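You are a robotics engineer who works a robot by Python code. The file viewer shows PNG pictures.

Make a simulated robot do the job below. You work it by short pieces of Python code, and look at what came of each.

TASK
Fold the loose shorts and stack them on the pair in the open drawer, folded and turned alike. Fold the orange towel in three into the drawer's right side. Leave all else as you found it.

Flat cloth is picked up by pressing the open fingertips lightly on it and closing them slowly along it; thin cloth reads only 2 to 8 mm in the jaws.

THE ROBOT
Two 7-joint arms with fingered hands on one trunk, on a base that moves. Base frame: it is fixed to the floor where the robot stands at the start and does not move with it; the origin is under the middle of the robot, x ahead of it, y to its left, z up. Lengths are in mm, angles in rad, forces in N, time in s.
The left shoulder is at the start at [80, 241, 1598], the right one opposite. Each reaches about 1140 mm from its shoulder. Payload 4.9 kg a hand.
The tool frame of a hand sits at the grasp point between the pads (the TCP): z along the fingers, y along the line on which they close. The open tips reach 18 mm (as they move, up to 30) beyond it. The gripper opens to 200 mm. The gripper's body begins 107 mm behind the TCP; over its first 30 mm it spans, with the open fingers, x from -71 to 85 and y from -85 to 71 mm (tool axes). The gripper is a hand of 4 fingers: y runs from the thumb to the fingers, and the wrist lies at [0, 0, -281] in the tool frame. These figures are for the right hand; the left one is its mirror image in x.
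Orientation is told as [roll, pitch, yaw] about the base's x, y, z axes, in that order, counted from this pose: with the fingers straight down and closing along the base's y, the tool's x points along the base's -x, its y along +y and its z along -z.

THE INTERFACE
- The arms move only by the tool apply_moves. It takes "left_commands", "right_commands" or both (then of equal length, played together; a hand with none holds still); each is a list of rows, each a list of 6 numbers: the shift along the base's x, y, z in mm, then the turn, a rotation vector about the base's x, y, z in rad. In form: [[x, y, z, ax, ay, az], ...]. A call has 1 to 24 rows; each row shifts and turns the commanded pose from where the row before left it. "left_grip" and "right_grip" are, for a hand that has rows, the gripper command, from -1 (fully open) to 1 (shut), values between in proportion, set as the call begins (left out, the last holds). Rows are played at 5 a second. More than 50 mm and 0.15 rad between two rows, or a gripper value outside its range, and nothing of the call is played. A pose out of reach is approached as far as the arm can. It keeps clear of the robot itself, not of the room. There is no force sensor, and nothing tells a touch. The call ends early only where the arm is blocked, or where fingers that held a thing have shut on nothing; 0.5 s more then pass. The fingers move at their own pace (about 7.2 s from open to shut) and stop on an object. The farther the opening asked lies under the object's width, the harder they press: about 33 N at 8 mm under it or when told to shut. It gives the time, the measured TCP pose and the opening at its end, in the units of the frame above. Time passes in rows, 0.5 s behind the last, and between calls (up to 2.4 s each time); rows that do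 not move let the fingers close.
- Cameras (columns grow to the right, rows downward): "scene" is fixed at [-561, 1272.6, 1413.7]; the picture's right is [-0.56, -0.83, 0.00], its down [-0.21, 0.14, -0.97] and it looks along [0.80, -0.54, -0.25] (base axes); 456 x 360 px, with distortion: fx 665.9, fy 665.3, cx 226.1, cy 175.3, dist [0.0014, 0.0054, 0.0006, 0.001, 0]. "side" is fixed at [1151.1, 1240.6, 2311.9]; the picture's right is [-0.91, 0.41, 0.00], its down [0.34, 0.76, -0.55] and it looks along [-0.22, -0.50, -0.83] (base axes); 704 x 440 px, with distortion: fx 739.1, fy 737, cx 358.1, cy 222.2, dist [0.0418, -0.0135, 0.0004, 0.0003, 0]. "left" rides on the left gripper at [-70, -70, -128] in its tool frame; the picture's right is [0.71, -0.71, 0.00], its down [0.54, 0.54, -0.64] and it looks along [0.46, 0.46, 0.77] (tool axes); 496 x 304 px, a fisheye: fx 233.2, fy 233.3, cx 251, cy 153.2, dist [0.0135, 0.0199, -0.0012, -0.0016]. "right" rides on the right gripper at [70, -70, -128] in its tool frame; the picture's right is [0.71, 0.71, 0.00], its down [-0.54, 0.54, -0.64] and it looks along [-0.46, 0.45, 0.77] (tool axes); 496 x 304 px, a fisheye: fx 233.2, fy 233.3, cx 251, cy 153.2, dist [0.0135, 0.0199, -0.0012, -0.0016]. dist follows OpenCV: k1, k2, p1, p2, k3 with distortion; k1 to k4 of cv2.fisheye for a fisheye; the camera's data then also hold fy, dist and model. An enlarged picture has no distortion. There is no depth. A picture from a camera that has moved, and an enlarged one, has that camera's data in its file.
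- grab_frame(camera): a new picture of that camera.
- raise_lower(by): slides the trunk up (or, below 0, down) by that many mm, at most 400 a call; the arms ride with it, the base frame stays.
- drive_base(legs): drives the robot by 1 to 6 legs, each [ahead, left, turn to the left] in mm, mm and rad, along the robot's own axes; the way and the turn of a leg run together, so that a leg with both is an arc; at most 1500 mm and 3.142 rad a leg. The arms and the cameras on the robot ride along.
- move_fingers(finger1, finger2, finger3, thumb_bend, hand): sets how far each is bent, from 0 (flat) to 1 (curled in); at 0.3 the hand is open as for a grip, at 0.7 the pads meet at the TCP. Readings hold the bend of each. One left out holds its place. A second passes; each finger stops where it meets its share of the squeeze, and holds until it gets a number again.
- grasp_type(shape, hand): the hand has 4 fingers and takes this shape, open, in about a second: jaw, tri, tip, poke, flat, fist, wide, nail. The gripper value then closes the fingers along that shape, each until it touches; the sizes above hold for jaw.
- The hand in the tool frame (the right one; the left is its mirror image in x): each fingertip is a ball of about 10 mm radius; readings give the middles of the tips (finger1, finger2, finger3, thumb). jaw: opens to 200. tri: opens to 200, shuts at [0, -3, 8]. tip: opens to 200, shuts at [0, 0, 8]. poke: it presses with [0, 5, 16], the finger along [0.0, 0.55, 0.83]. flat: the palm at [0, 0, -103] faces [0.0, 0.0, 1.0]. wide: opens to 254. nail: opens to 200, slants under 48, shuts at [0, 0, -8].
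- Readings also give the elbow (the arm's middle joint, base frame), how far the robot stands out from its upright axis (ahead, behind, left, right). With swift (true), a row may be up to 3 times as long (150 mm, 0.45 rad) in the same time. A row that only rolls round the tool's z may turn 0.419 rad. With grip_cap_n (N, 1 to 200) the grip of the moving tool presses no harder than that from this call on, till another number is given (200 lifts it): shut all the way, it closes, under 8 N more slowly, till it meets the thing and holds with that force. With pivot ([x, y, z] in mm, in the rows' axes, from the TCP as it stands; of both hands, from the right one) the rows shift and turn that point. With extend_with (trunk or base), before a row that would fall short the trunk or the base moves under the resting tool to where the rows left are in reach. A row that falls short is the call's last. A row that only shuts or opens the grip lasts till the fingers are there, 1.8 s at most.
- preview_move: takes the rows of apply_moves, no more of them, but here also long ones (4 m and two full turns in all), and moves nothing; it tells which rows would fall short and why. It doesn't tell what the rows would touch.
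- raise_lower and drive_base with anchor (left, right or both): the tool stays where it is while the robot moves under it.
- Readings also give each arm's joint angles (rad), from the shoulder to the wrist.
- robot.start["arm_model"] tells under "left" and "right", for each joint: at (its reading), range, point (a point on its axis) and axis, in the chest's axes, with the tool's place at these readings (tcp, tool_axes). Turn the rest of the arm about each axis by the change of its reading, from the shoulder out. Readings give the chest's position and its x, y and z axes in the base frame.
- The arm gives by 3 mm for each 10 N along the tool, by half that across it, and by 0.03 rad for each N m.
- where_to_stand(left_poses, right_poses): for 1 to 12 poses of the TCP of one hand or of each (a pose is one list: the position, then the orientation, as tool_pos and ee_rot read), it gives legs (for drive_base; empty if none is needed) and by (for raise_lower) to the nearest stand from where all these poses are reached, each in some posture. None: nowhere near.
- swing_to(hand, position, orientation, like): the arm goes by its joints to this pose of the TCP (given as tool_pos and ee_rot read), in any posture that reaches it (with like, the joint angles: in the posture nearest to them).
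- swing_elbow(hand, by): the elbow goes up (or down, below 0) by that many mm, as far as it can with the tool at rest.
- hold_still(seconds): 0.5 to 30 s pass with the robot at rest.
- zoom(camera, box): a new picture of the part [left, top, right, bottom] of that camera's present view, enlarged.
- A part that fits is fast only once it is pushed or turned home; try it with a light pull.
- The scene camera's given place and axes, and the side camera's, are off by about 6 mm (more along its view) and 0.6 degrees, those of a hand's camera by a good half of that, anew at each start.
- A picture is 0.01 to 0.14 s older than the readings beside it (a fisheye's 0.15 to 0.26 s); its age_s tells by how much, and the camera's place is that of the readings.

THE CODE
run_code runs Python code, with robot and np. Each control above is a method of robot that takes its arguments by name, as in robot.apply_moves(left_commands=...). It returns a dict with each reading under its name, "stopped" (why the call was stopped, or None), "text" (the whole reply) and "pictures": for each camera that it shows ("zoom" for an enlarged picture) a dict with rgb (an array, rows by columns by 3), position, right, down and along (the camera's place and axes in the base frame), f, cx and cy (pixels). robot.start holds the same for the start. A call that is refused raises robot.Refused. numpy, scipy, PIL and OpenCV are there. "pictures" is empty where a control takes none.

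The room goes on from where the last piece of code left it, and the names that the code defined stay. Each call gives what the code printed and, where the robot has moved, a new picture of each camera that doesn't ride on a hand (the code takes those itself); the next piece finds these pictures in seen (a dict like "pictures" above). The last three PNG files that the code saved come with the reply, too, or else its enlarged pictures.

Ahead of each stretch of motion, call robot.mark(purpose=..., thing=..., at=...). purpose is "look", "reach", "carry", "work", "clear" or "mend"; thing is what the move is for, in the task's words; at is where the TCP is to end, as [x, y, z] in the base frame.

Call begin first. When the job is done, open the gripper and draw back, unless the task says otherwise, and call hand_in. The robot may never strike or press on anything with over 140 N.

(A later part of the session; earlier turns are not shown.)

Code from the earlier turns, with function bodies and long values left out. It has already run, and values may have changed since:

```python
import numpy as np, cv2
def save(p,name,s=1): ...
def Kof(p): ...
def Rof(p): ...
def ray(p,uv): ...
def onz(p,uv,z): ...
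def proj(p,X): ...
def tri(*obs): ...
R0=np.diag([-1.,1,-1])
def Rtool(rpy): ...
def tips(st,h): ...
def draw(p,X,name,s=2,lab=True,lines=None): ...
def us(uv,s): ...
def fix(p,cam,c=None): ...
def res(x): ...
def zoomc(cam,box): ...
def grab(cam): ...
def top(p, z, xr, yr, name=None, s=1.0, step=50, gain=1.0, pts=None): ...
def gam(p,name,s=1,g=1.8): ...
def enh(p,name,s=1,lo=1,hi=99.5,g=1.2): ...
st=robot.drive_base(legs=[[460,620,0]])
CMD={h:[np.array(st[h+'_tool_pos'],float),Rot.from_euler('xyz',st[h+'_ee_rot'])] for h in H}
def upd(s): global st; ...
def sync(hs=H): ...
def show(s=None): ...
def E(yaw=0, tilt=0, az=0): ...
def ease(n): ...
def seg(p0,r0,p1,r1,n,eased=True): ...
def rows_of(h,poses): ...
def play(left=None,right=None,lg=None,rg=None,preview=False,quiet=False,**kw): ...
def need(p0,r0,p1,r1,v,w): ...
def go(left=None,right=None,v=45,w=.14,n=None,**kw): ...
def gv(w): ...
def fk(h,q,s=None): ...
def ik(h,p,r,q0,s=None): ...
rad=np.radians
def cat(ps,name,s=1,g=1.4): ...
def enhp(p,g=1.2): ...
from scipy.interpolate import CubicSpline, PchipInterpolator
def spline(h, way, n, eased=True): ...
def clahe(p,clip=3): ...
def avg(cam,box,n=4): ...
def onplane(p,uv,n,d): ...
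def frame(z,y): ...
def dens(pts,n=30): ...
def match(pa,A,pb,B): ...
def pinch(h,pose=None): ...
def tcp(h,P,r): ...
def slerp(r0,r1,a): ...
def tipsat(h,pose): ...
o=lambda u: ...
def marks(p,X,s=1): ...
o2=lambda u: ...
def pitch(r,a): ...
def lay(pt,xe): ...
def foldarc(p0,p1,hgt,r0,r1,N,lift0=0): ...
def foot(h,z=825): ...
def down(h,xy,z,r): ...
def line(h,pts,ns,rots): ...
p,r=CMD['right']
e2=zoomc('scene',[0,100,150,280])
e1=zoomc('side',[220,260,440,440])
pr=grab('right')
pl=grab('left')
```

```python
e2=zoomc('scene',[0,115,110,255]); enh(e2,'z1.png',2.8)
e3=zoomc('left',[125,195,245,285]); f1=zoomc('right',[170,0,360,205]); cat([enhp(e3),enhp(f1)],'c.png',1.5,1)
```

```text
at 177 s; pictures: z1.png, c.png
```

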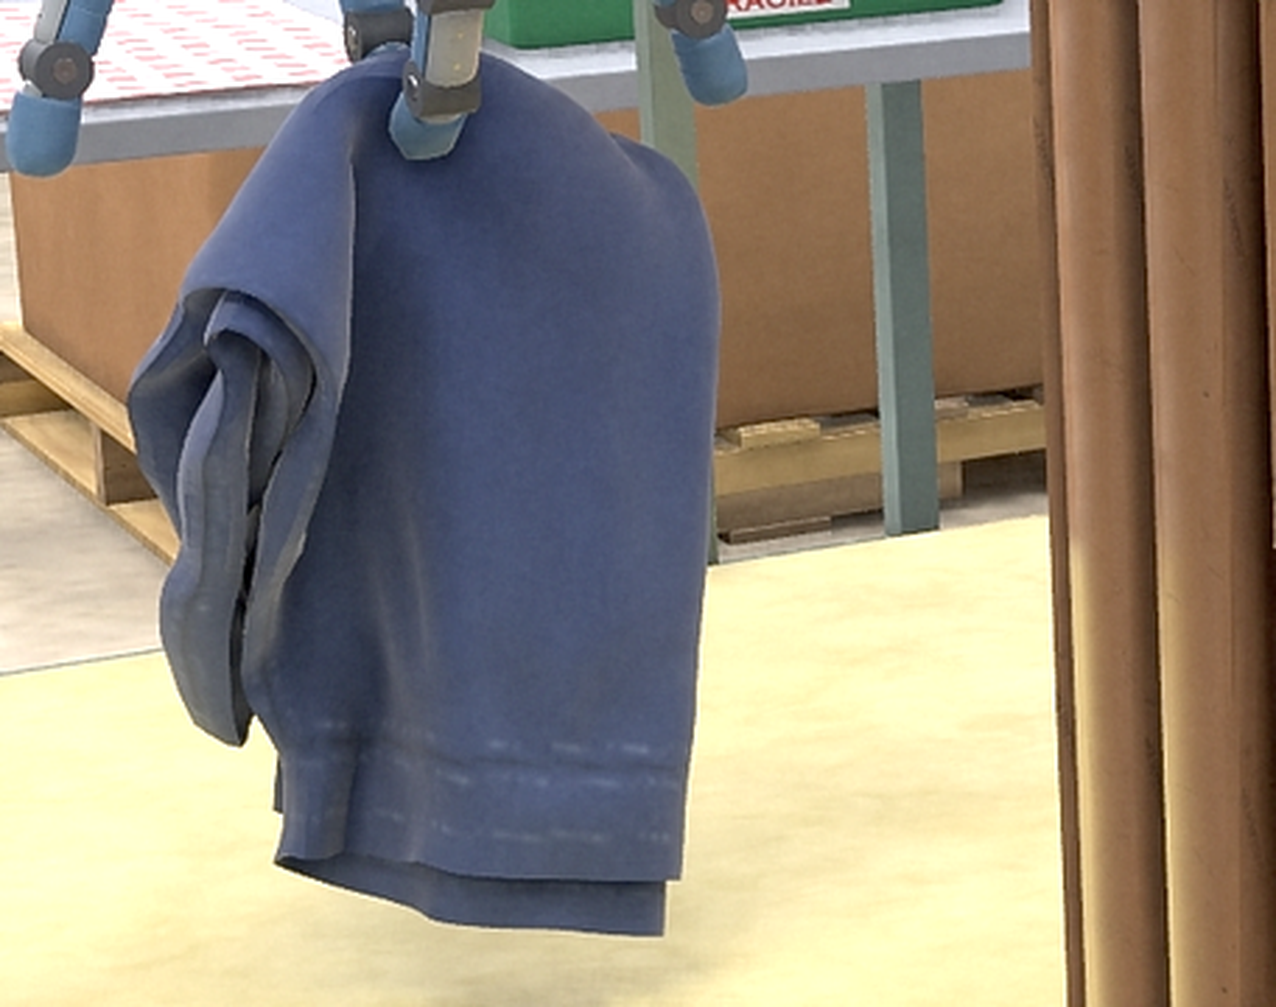

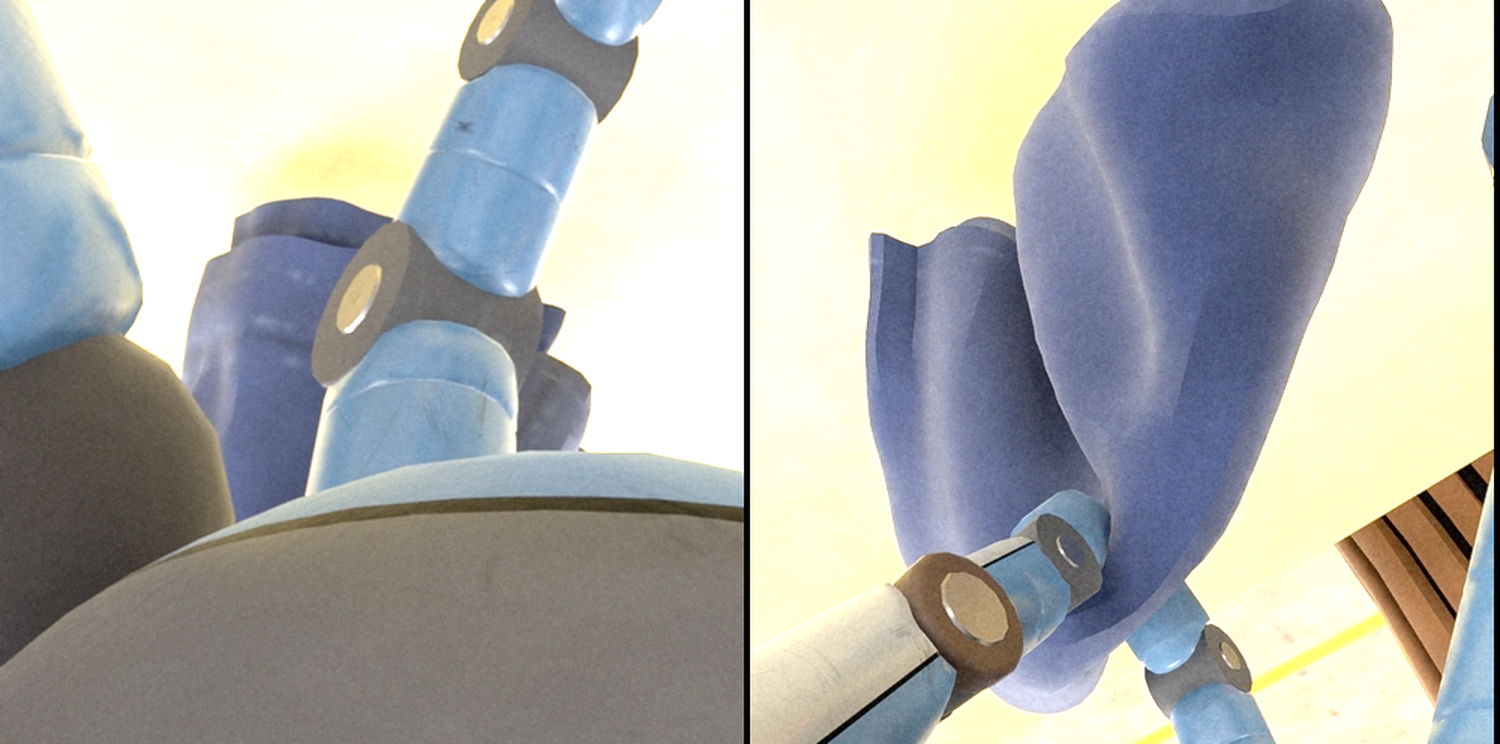

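```python
robot.mark(purpose='work',thing='loose shorts: fold across and turn like the model',at=[800,640,858])
p,r=CMD['right']; N=23; t=ease(N)
Rp=[(p+(np.array([1220,570,1125])-p)*a,E(rad(90-180*a))) for a in t]
rD=E(rad(-90))
way=np.array([[1220,570,1125],[1160,578,1072],[1075,595,998],[980,615,925],[885,632,875],[800,640,858.]])
d=np.r_[0,np.cumsum(np.linalg.norm(np.diff(way,axis=0),axis=1))]; f=PchipInterpolator(d,way)
Rq=[(f(min(a,1)*d[-1]),rD) for a in ease(18)]
print(np.abs(rows_of('right',Rp+Rq)).max(0).round(3))
t=robot.preview_move(right_commands=rows_of('right',(Rp+Rq)[::2]))['text']; print(t)
if 'every row is in reach' in t:
    play(right=Rp,quiet=True); play(right=Rq)
    e1=zoomc('side',[230,230,470,420]); top(e1,832,(680,1200),(420,850),'t1.png',s=1.6,gain=1.8)
    pr=grab('right'); e2=zoomc('scene',[0,195,145,300]); cat([enhp(pr),enhp(e2)],'c.png',1.6,1)
```

```text
[29.87   7.5   19.861  0.     0.     0.143]
every row is in reach
right fingertips at the last pose, as now bent (base frame): [[799.0, 755.0, 851.0], [828.0, 639.0, 853.0], [798.0, 523.0, 853.0], [804.0, 639.0, 854.0]]
t 186.3 stopped None base [456.8, 614.4, 0.001] trunk [-515.0, 325.0]
  left [841.3, 1099.1, 998.9] [0.002, -0.003, 3.142] w 46.2 cmd [ 840. 1100. 1000.] elb [598.0, 1294.0, 1556.0] q [1.506, 1.765, -2.318, 2.26, 1.204, -0.881, -0.761]
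  right [797.4, 639.2, 858.5] [0.002, -0.004, -1.569] w 16.2 cmd [800. 640. 858.] elb [767.0, 224.0, 1140.0] q [0.703, 0.689, -2.091, 2.061, 0.583, -1.658, 1.559]
at 186 s; pictures: scene, side, t1.png, c.png
```

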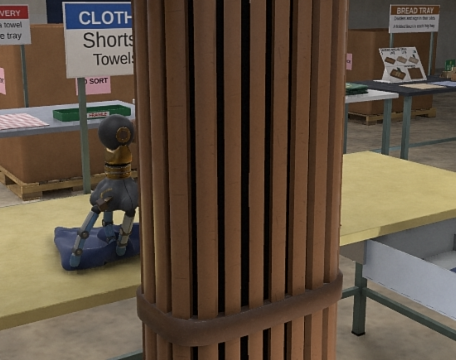

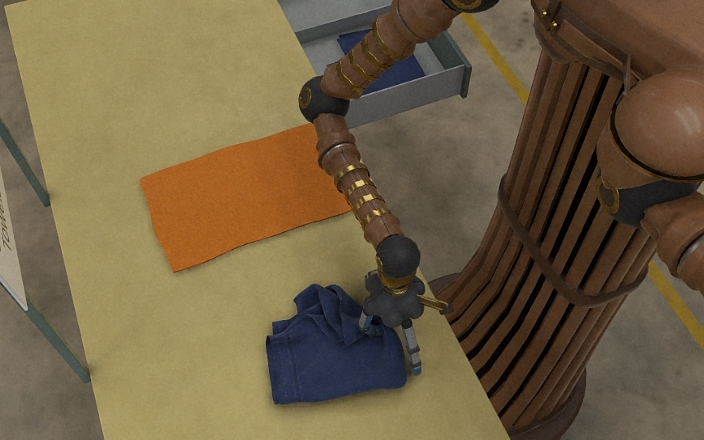

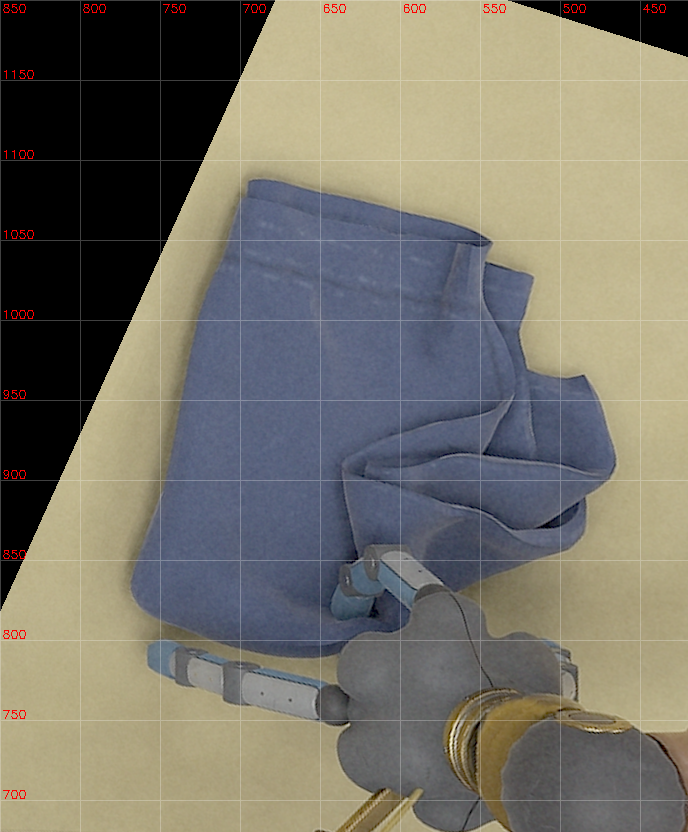

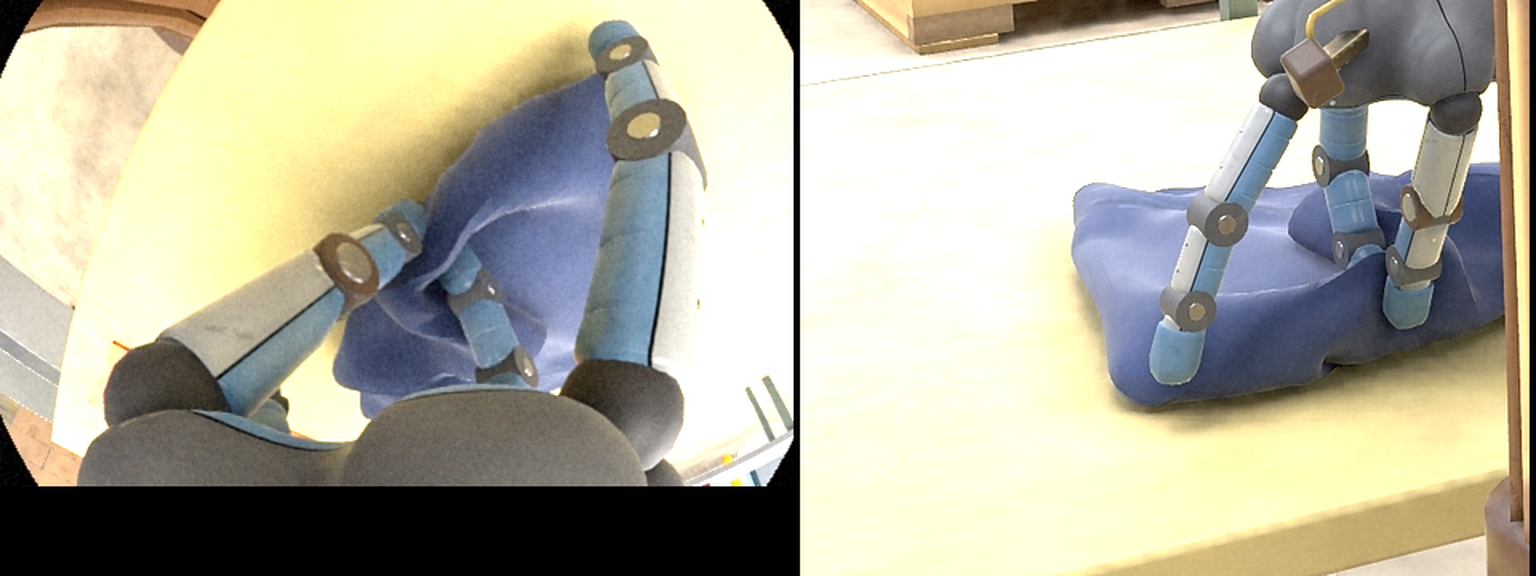

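```python
robot.mark(purpose='clear',thing='shorts, folded',at=[800,620,960])
p,r=CMD['right']
play(right=[(p,r)]*5+[(p+[-3,0,8],r),(p+[-8,0,30],r),(p+[-10,-10,65],r),(p+[-5,-40,100],E(rad(-84))),(p+[5,-80,115],E(rad(-77)))],rg=gv(52),grip_cap_n=200)
e1=zoomc('side',[250,260,430,420]); top(e1,836,(720,1150),(420,820),'t1.png',s=2,gain=1.8)
pr=grab('right'); e2=zoomc('scene',[20,195,145,300]); cat([enhp(pr),enhp(e2)],'c.png',1.6,1)
```

```text
t 190.1 stopped None base [456.8, 614.4, 0.001] trunk [-515.0, 325.0]
  left [841.1, 1099.2, 999.1] [0.002, -0.003, 3.142] w 46.2 cmd [ 840. 1100. 1000.] elb [597.0, 1294.0, 1556.0] q [1.508, 1.765, -2.32, 2.258, 1.204, -0.88, -0.763]
  right [803.1, 557.9, 973.0] [-0.004, -0.005, -1.347] w 50.8 cmd [805. 560. 973.] elb [789.0, 147.0, 1200.0] q [0.838, 0.885, -2.049, 2.367, 0.777, -1.78, 1.391]
at 190 s; pictures: scene, side, t1.png, c.png
```

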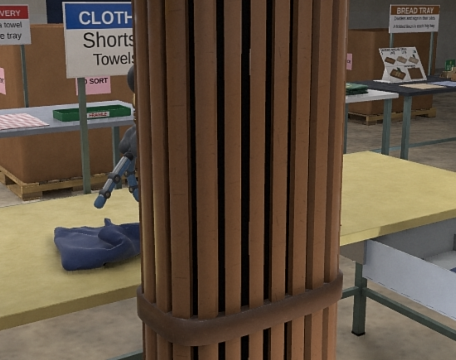

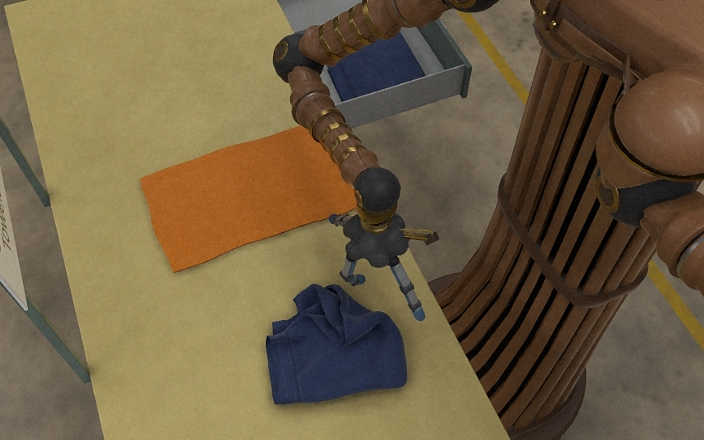

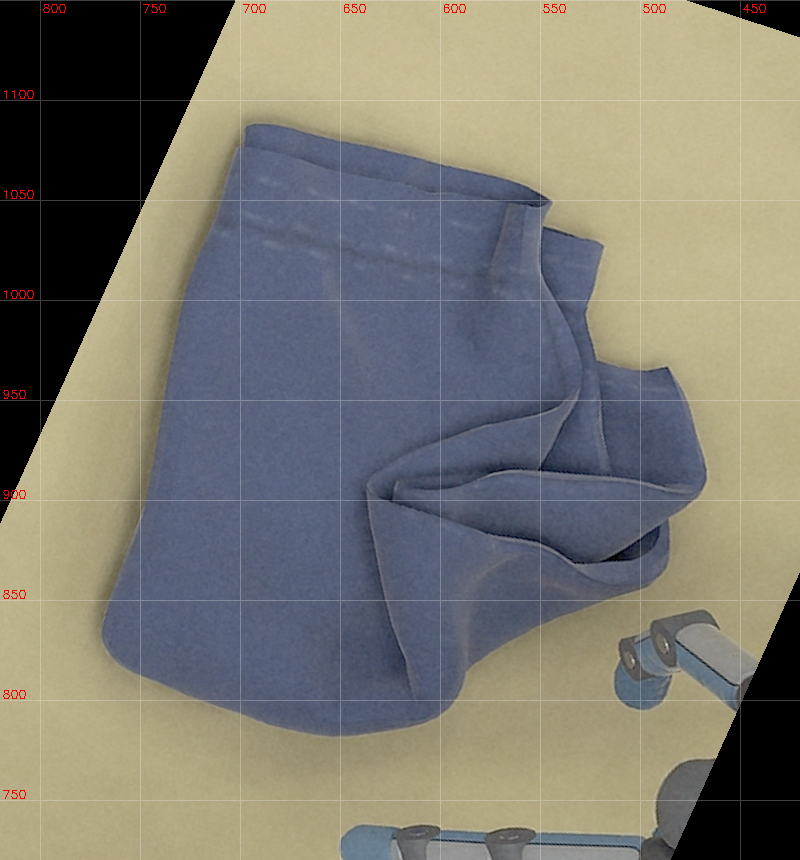

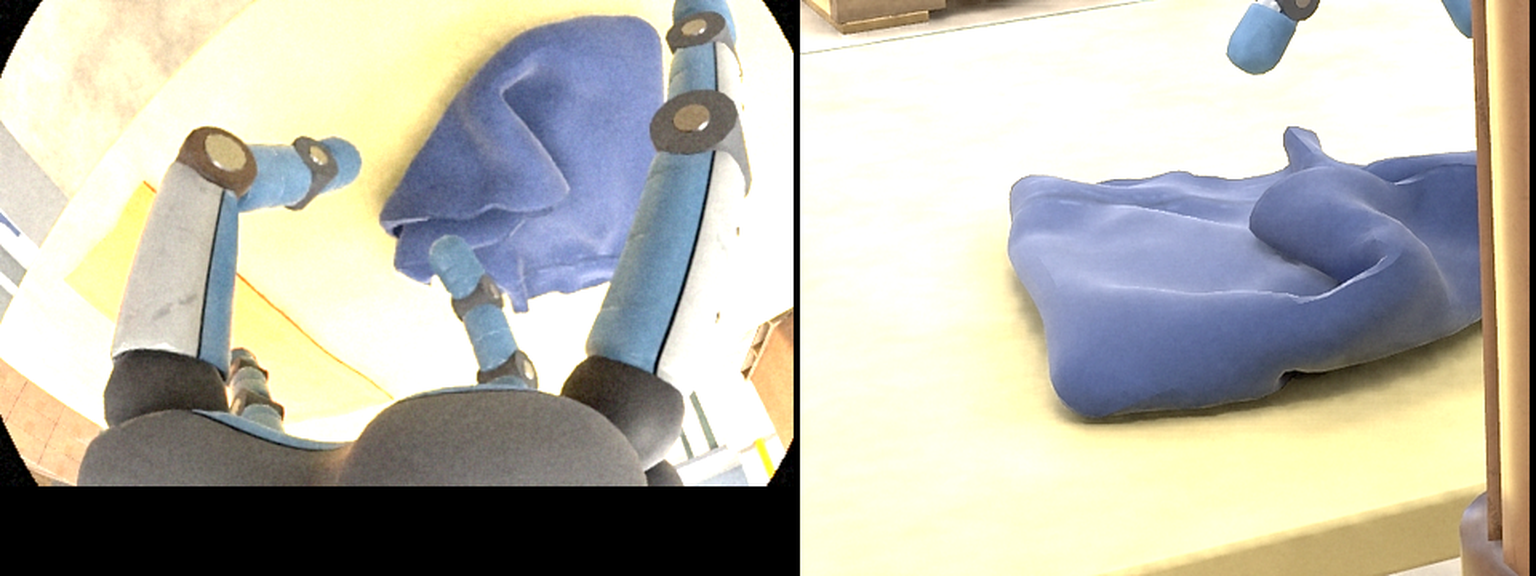

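```python
def fsegs(h,pose,ft=None):
    # rough finger centre lines: root, knuckle, tip
    ft=np.array(st[h+'_fingertips']) if ft is None else np.array(ft,float); out=[]
    for t in ft:
        rr=np.hypot(t[0],t[1]); u=np.array([t[0],t[1],0])/max(rr,1e-6)
        if rr<3: u=np.array([0,1,0.])
        root=u*52+[0,0,-105]; kn=u*(0.45*rr+45)+[0,0,-52]
        out+= [np.linspace(root,kn,6),np.linspace(kn,t,7)]
    return pose[0]+np.concatenate(out)@(pose[1].as_matrix()@R0).T
def gaps(Lp,Rp,fl=None,fr=None):
    n=max(len(Lp),len(Rp)); Lp=list(Lp)+[Lp[-1]]*(n-len(Lp)); Rp=list(Rp)+[Rp[-1]]*(n-len(Rp))
    return [round(np.linalg.norm(fsegs('left',l,fl)[:,None]-fsegs('right',r,fr)[None],axis=2).min()) for l,r in zip(Lp,Rp)]
print(st['left_bend'],st['right_bend'],st['right_fingertips'])
rLa=E(rad(62)); rRa=E(rad(-72))
Lp=spline('left',[([815,900,985],E(rad(105))),([805,770,950],E(rad(66))),([815,738,915],rLa)],17)
Rp=spline('right',[([850,520,955],rRa),([880,512,915],rRa)],7)
print(gaps(Lp,Rp))
print(robot.preview_move(left_commands=rows_of('left',Lp),right_commands=rows_of('right',Rp+[Rp[-1]]*10))['text'])
```

```text
[0.0, 0.61, 0.0, 0.61] [0.0, 0.6, 0.0, 0.6] [[145.6, 0.3, -13.2], [0.3, 36.5, 7.8], [-144.0, -0.5, -10.7], [0.6, -36.3, 8.1]]
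[350, 346, 342, 334, 311, 275, 238, 202, 168, 137, 110, 89, 78, 79, 90, 85, 70]
every row is in reach
left fingertips at the last pose, as now bent (base frame): [[884.0, 866.0, 927.0], [787.0, 752.0, 906.0], [749.0, 610.0, 925.0], [845.0, 721.0, 906.0]]
right fingertips at the last pose, as now bent (base frame): [[833.0, 650.0, 928.0], [912.0, 522.0, 907.0], [922.0, 374.0, 927.0], [843.0, 500.0, 907.0]]
at 190 s; pictures: scene, side
```

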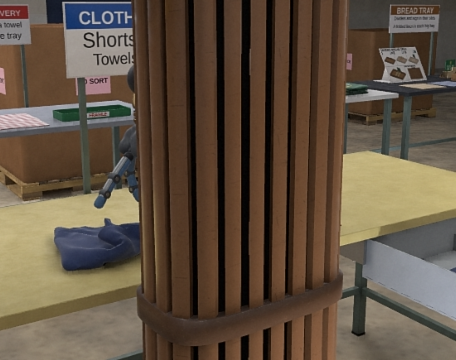

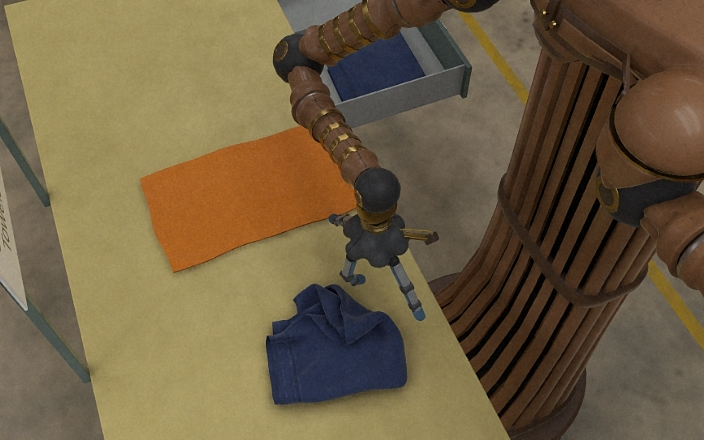

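```python
sR=zoomc('side',[285,272,395,345]); sAll=zoomc('side',[250,260,430,420]); scL=zoomc('scene',[40,210,140,285])
robot.mark(purpose='reach',thing='shorts, both ends of the cross fold',at=[880,512,842])
play(left=Lp,right=Rp,lg=gv(62),rg=gv(76))
f1=zoomc('right',[190,20,380,200]); f2=zoomc('left',[110,0,330,210])
cat([enhp(f2),enhp(f1)],'c.png',1.55,1); enh(sR,'z1.png',1.6)
```

```text
t 194.9 stopped None base [456.8, 614.4, 0.001] trunk [-515.0, 325.0]
  left [815.6, 737.4, 914.1] [0.005, -0.003, 1.082] w 61.9 cmd [815. 738. 915.] elb [929.0, 1063.0, 1424.0] q [0.557, 1.475, -2.435, 2.313, 0.838, -1.061, -1.627]
  right [877.7, 511.0, 915.2] [-0.004, -0.003, -1.258] w 75.0 cmd [880. 512. 915.] elb [783.0, 109.0, 1227.0] q [0.922, 0.965, -2.079, 2.182, 0.799, -1.574, 1.108]
at 195 s; pictures: scene, side, c.png, z1.png
```

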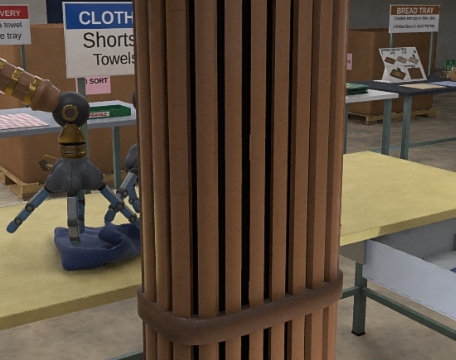

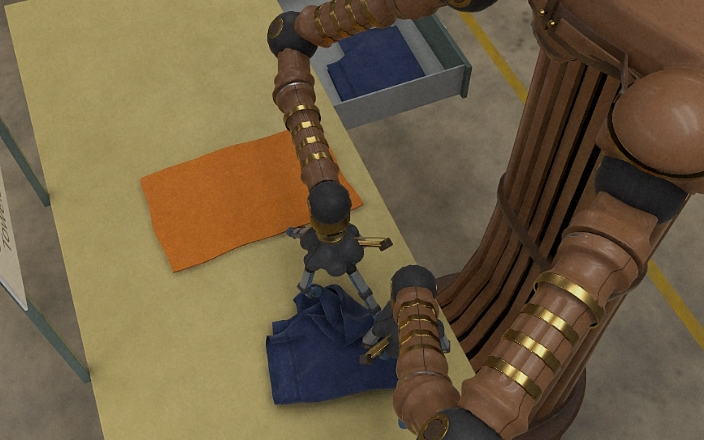

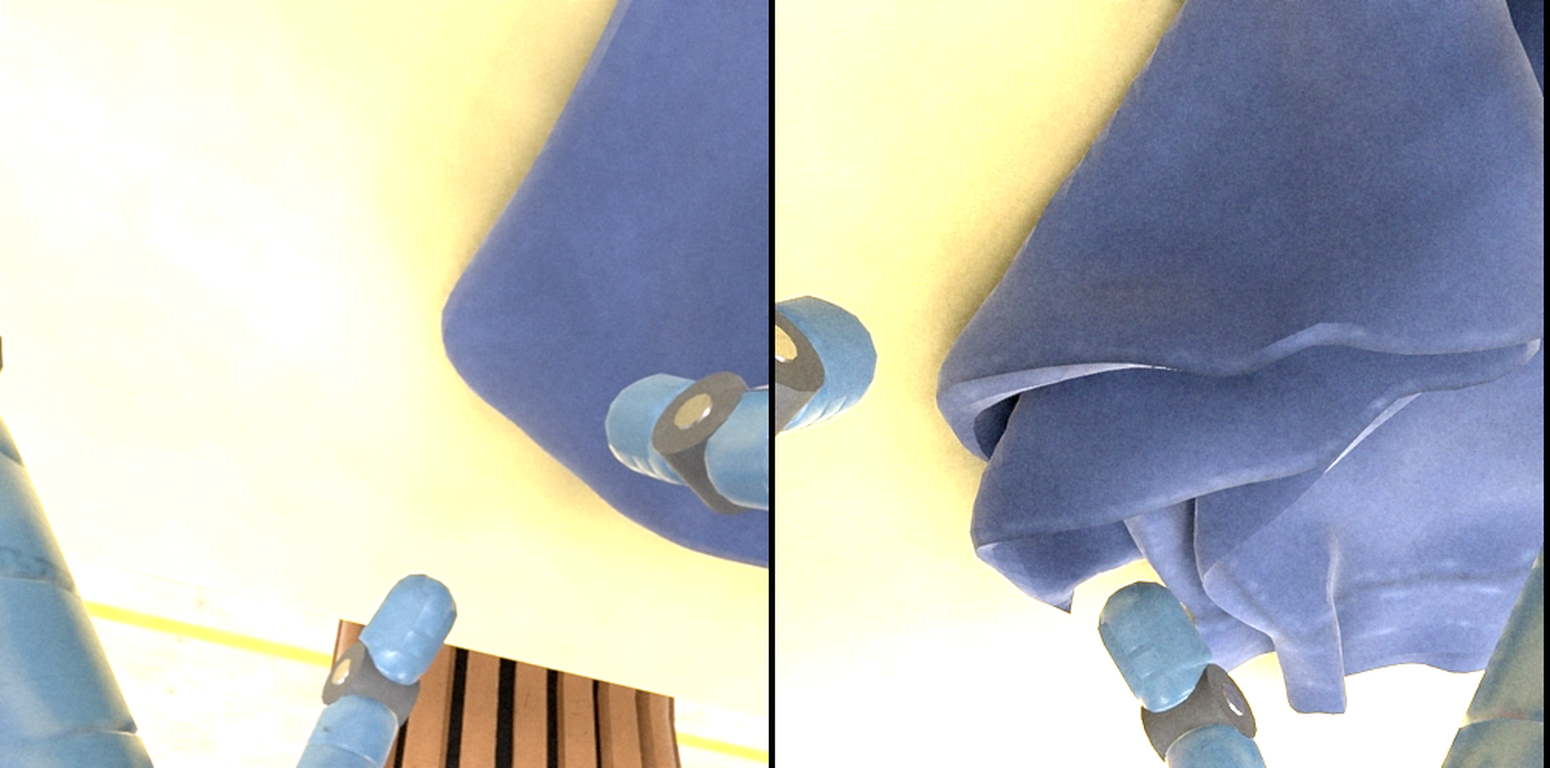

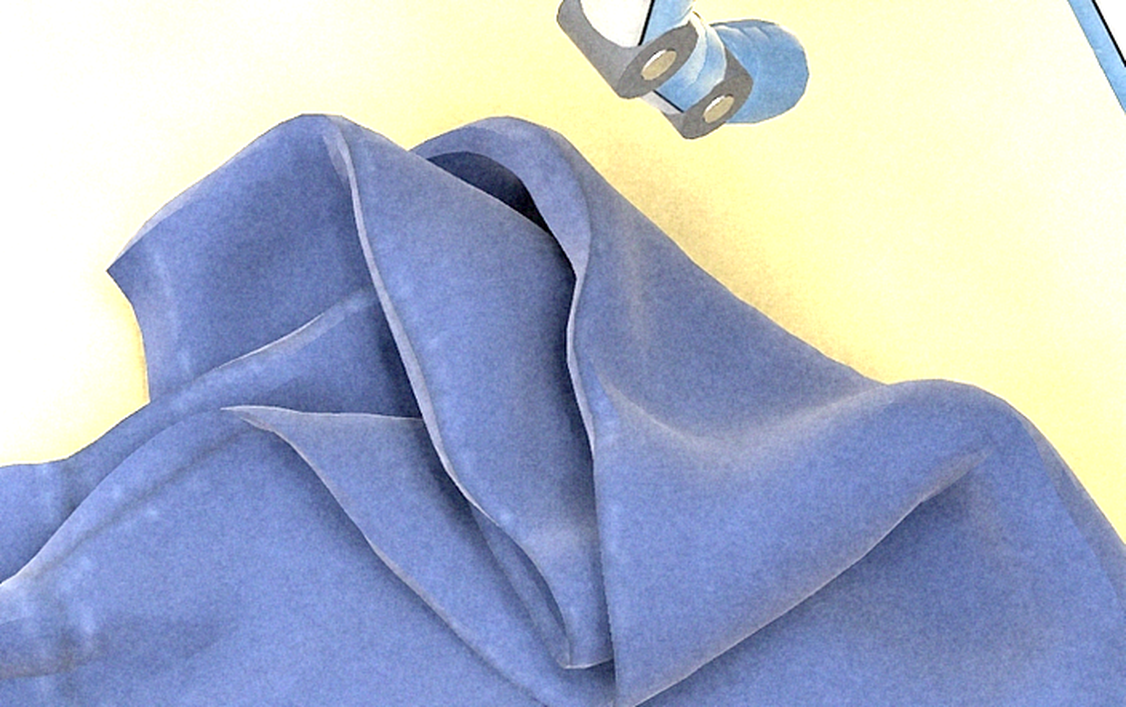

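```python
o3=lambda P:us([(x-775,y) for x,y in P],1.55)
outerR=o3([(945,390),(1050,370),(1130,364),(1200,372),(1240,374),(1280,355),(1320,335),(1360,345),(1400,353),(1470,350),(1540,338)])
innerR=o3([(975,548),(1050,535),(1125,520),(1200,497),(1270,480),(1330,468),(1375,425),(1420,393),(1480,378),(1535,355)])
outerS=us([(550,150),(580,200),(585,270),(568,350),(580,410),(595,455),(598,520),(603,580),(615,700)],1.6)
innerS=us([(330,130),(353,190),(370,260),(392,325),(420,400),(442,465),(500,525),(545,585),(568,660)],1.6)
O=np.array([x[0] for x in match(sR,outerS,f1,outerR)]); I=np.array([x[0] for x in match(sR,innerS,f1,innerR)])
for x in match(sR,outerS,f1,outerR): print('o',x)
for x in match(sR,innerS,f1,innerR): print('i',x)
print('valley outer',tri((sR,us((228,408),1.6)),(f1,o3([(1205,578)])[0])))
print('hem corner',tri((sR,us((108,270),1.6)),(f1,o3([(1070,612)])[0])))
print('waist corner',onz(sAll,proj(sAll,[[1048,550,836]])[0],860))
enh(scL,'z1.png',2)
```

```text
o (array([866.1, 514.4, 864.3]), [0.1, 0.1])
o (array([867.1, 534.1, 874.7]), [0.0, 0.0])
o (array([874.1, 553.1, 879.4]), [0.0, 0.0])
o (array([885. , 568.4, 876.3]), [0.0, 0.0])
o (array([887.5, 580.7, 870.9]), [0.0, 0.0])
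o (array([890.7, 596.7, 880.9]), [0.0, 0.0])
o (array([897.1, 613.1, 884.7]), [0.1, 0.1])
o (array([901.6, 626.1, 883.5]), [0.0, 0.0])
o (array([911.2, 639.3, 862.2]), [6.4, 6.4])
i (array([910.5, 489.7, 865.8]), [0.1, 0.1])
i (array([912.2, 507.9, 869.5]), [0.0, 0.0])
i (array([915.7, 526.6, 870.5]), [0.1, 0.1])
i (array([917.5, 543.9, 870.6]), [0.1, 0.1])
i (array([919.3, 564.3, 872.2]), [0.0, 0.0])
i (array([921.3, 581.9, 873.9]), [0.1, 0.1])
i (array([914.8, 599.2, 870.8]), [0.0, 0.0])
i (array([912.1, 618.2, 874.6]), [0.0, 0.0])
i (array([914.8, 632.6, 868.4]), [1.8, 1.8])
valley outer (array([957.4, 540.6, 857.2]), [0.8, 0.8])
hem corner (array([966.9, 490. , 840.6]), [0.7, 0.7])
waist corner [1049.70103937  561.2804746   860.        ]
at 195 s; pictures: z1.png
```

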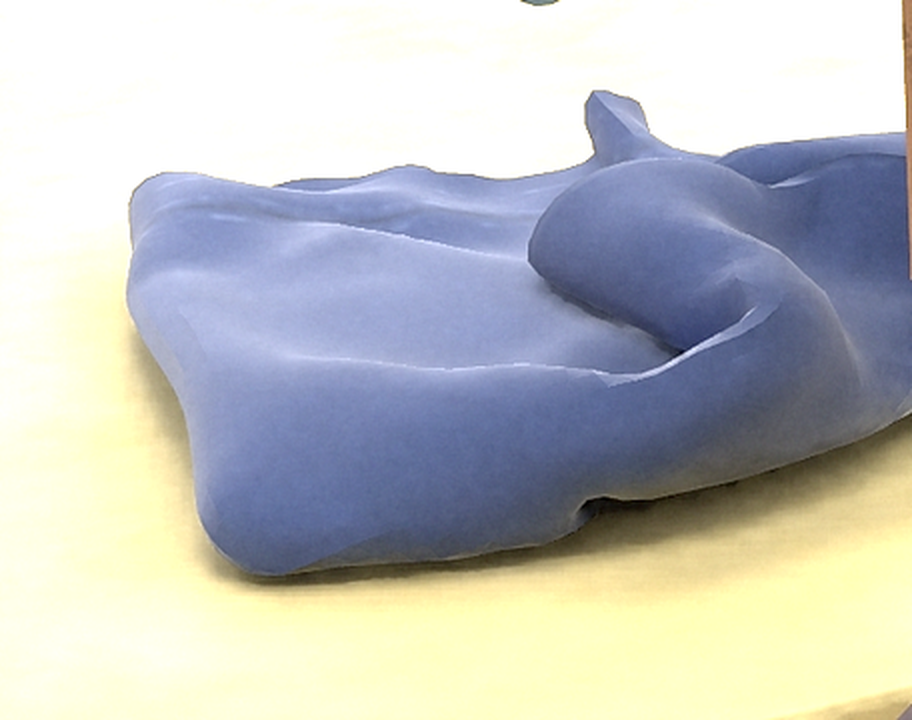

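```python
rLb=E(rad(64),rad(5.5),rad(-26))
rRb=E(rad(74),rad(15),rad(164))
Lp=spline('left',[([829,731,880],rLb),([829,731,850],rLb)],5)+[(np.array([829,731,843.]),rLb),(np.array([829,731,840.]),rLb)]
p0,r0_=CMD['right']; N=19; t=ease(N)
Rp=[]
for a in t:
    Rp.append((p0+(np.array([915,535,945])-p0)*a+np.array([20,-55,25])*np.sin(np.pi*a),E(rad(-72+146*a),rad(15*a),rad(164))))
print(gaps(Lp,Rp)); print(np.abs(rows_of('right',Rp)).max(0).round(3))
t=robot.preview_move(left_commands=rows_of('left',Lp+[Lp[-1]]*12),right_commands=rows_of('right',Rp))['text']; print(t)
```

```text
[66, 42, 44, 68, 94, 120, 143, 164, 183, 189, 185, 180, 174, 168, 161, 154, 133, 108, 97]
[ 5.378 10.719  5.958  0.037  0.013  0.142]
every row is in reach
left fingertips at the last pose, as now bent (base frame): [[892.0, 862.0, 852.0], [794.0, 747.0, 827.0], [766.0, 601.0, 850.0], [867.0, 712.0, 835.0]]
right fingertips at the last pose, as now bent (base frame): [[875.0, 393.0, 958.0], [866.0, 547.0, 949.0], [955.0, 671.0, 957.0], [955.0, 522.0, 925.0]]
at 195 s; pictures: scene, side
```

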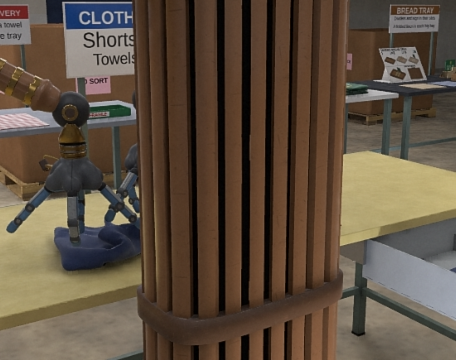

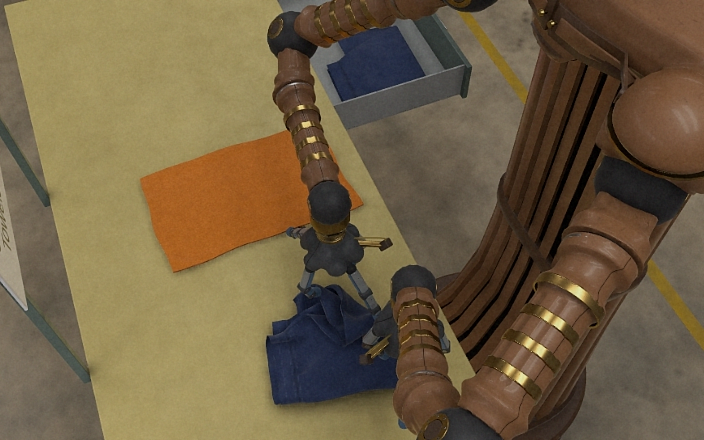

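```python
Lp[-1]=(np.array([829,731,841.3]),rLb); Lp[-2]=(np.array([829,731,844.]),rLb)
Rp=[(p+np.array([10,-22,8])*(1-a),r) for (p,r),a in zip(Rp,t if not isinstance(t,str) else ease(19))]
print(gaps(Lp,Rp))
play(left=Lp,right=Rp,lg=gv(52),rg=gv(66))
print(tips(st,'left').round(1))
f2=zoomc('left',[150,50,350,250]); e2=zoomc('scene',[30,205,140,290]); cat([enhp(f2),enhp(e2)],'c.png',1.5,1)
```

```text
[75, 58, 65, 88, 111, 135, 157, 176, 194, 200, 194, 188, 181, 173, 165, 157, 134, 109, 96]
t 199.1 stopped None base [456.8, 614.4, 0.001] trunk [-515.0, 325.0]
  left [829.4, 729.6, 842.4] [-0.098, -0.003, 1.12] w 51.5 cmd [829.  731.  841.3] elb [910.0, 1064.0, 1358.0] q [0.576, 1.33, -2.515, 2.187, 0.602, -1.047, -1.555]
  right [912.6, 534.4, 945.4] [0.263, 0.0, 1.295] w 64.8 cmd [915. 535. 945.] elb [905.0, 139.0, 1380.0] q [0.646, 1.351, -2.086, 1.986, 1.415, -1.175, -1.491]
[[891.9 861.  855.8]
 [798.8 744.9 830.6]
 [764.8 598.9 854.1]
 [862.6 713.8 837.9]]
at 199 s; pictures: scene, side, c.png
```

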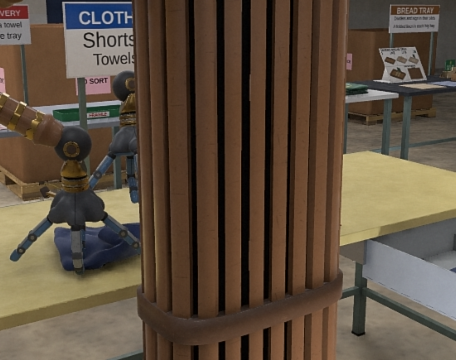

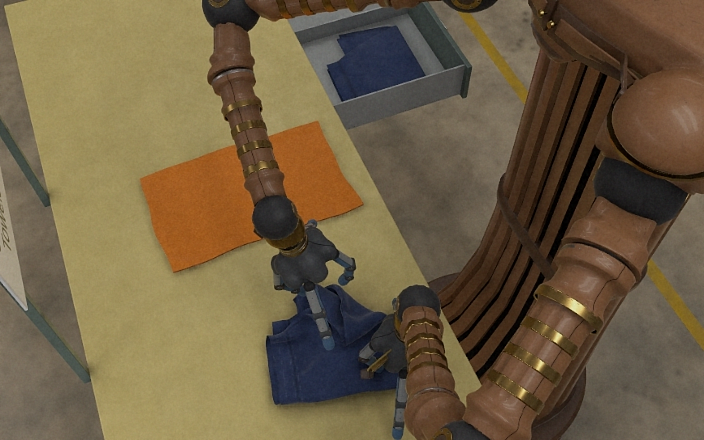

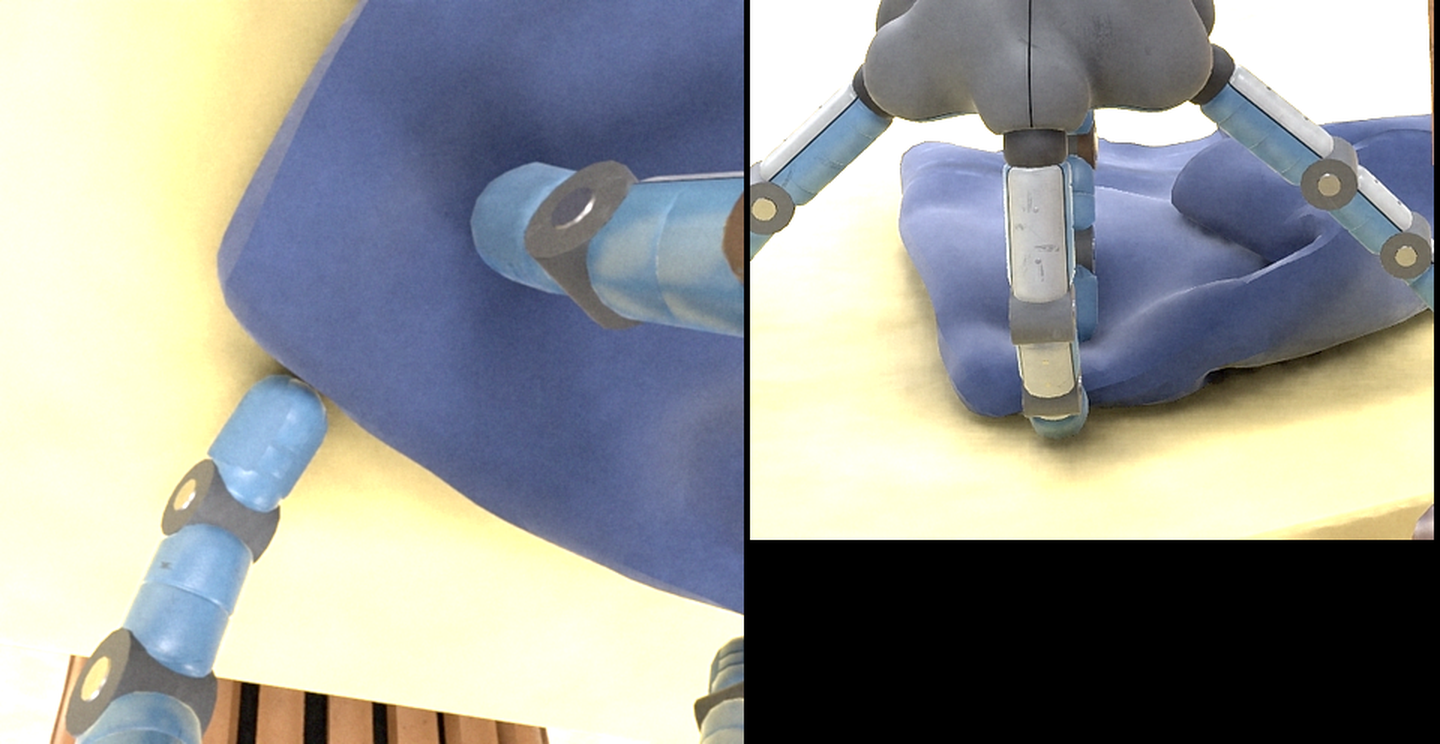

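```python
p,r=CMD['left']
play(left=[(p+[0,0,-1.0],r)]*13,lg=1)
print(tips(st,'left').round(1),st['left_fingertips'],st['left_bend'])
f2=zoomc('left',[150,50,350,250]); f1=zoomc('right',[130,0,400,250]); cat([enhp(f2),enhp(f1)],'c.png',1.5,1)
sR=zoomc('side',[275,265,410,360]); enh(sR,'z1.png',1.5)
```

```text
t 202.2 stopped None base [456.8, 614.4, 0.001] trunk [-515.0, 325.0]
  left [830.1, 730.3, 841.1] [-0.098, -0.005, 1.12] w 16.2 cmd [829.  731.  840.3] elb [910.0, 1064.0, 1358.0] q [0.576, 1.328, -2.517, 2.183, 0.602, -1.045, -1.555]
  right [912.2, 534.5, 945.5] [0.264, 0.0, 1.292] w 64.8 cmd [915. 535. 945.] elb [905.0, 139.0, 1380.0] q [0.646, 1.351, -2.086, 1.986, 1.414, -1.175, -1.487]
[[886.3 847.3 841.9]
 [832.5 729.3 836.5]
 [773.2 612.9 842. ]
 [852.3 719.4 838.1]] [[-129.8, 0.4, -0.2], [-0.1, -2.1, 4.8], [130.5, -0.1, -1.5], [0.2, -24.3, 5.4]] [0.16, 0.73, 0.16, 0.62]
at 202 s; pictures: scene, side, c.png, z1.png
```

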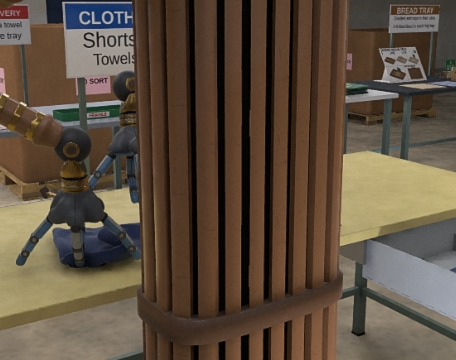

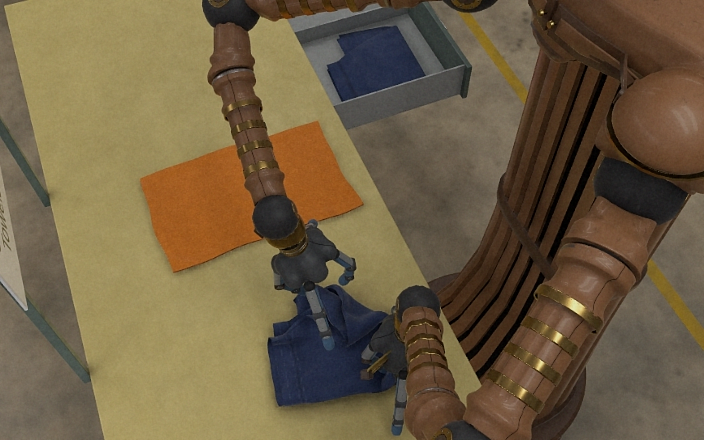

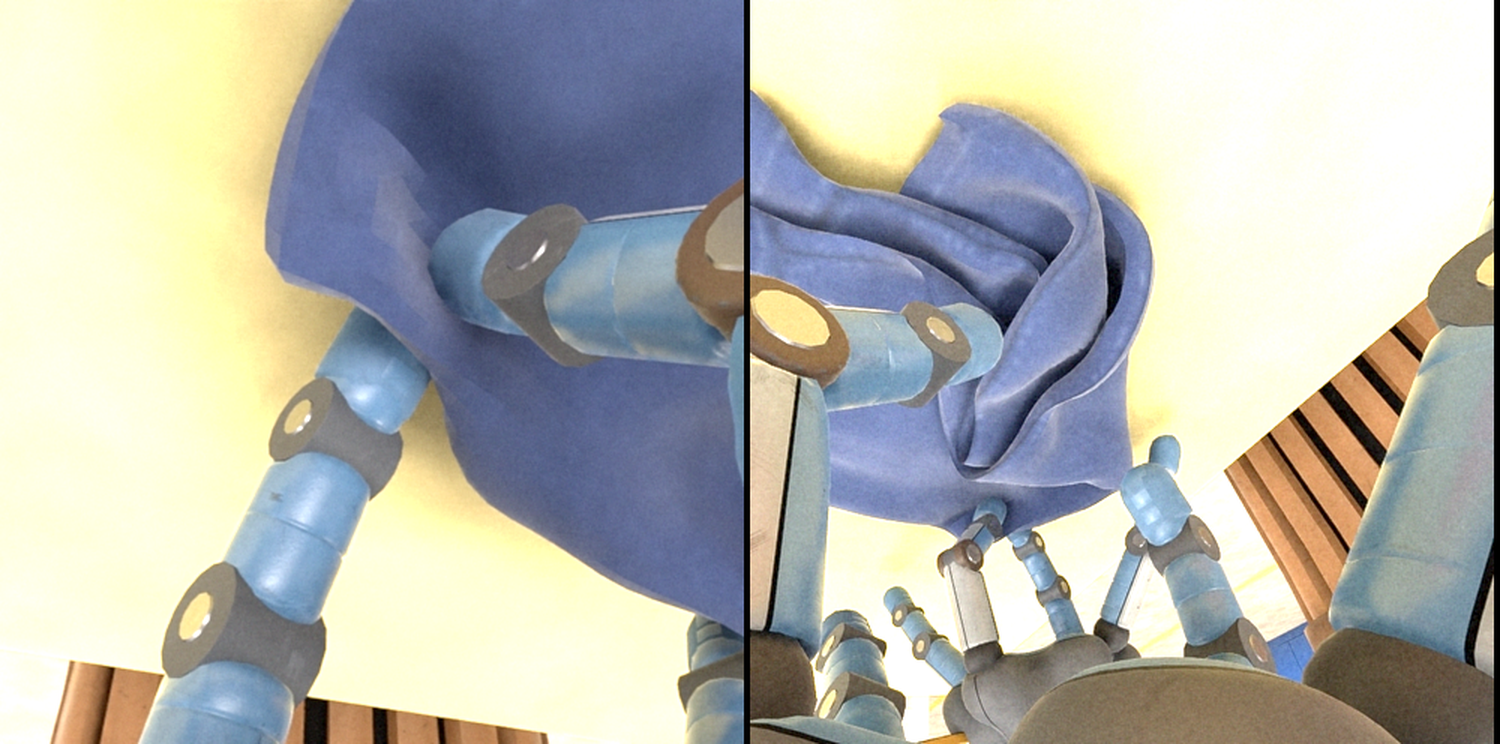

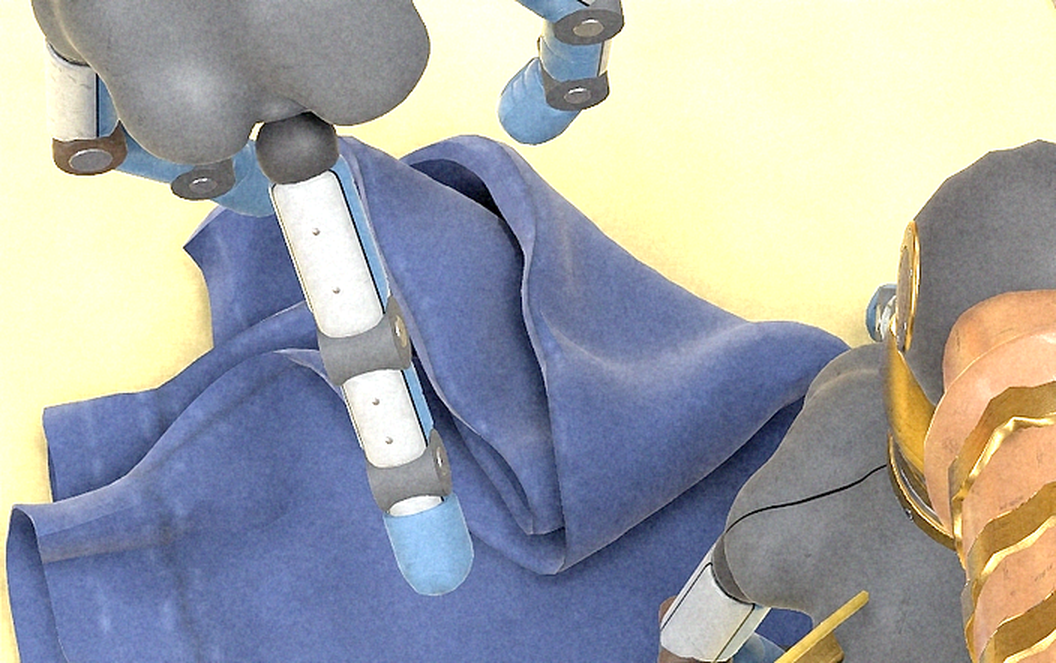

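```python
f1=zoomc('right',[150,25,310,185]); 
m=enhp(f1); draw(m,np.r_[O,I],'z1.png',2.4)
```

```text
at 202 s; pictures: z1.png
```

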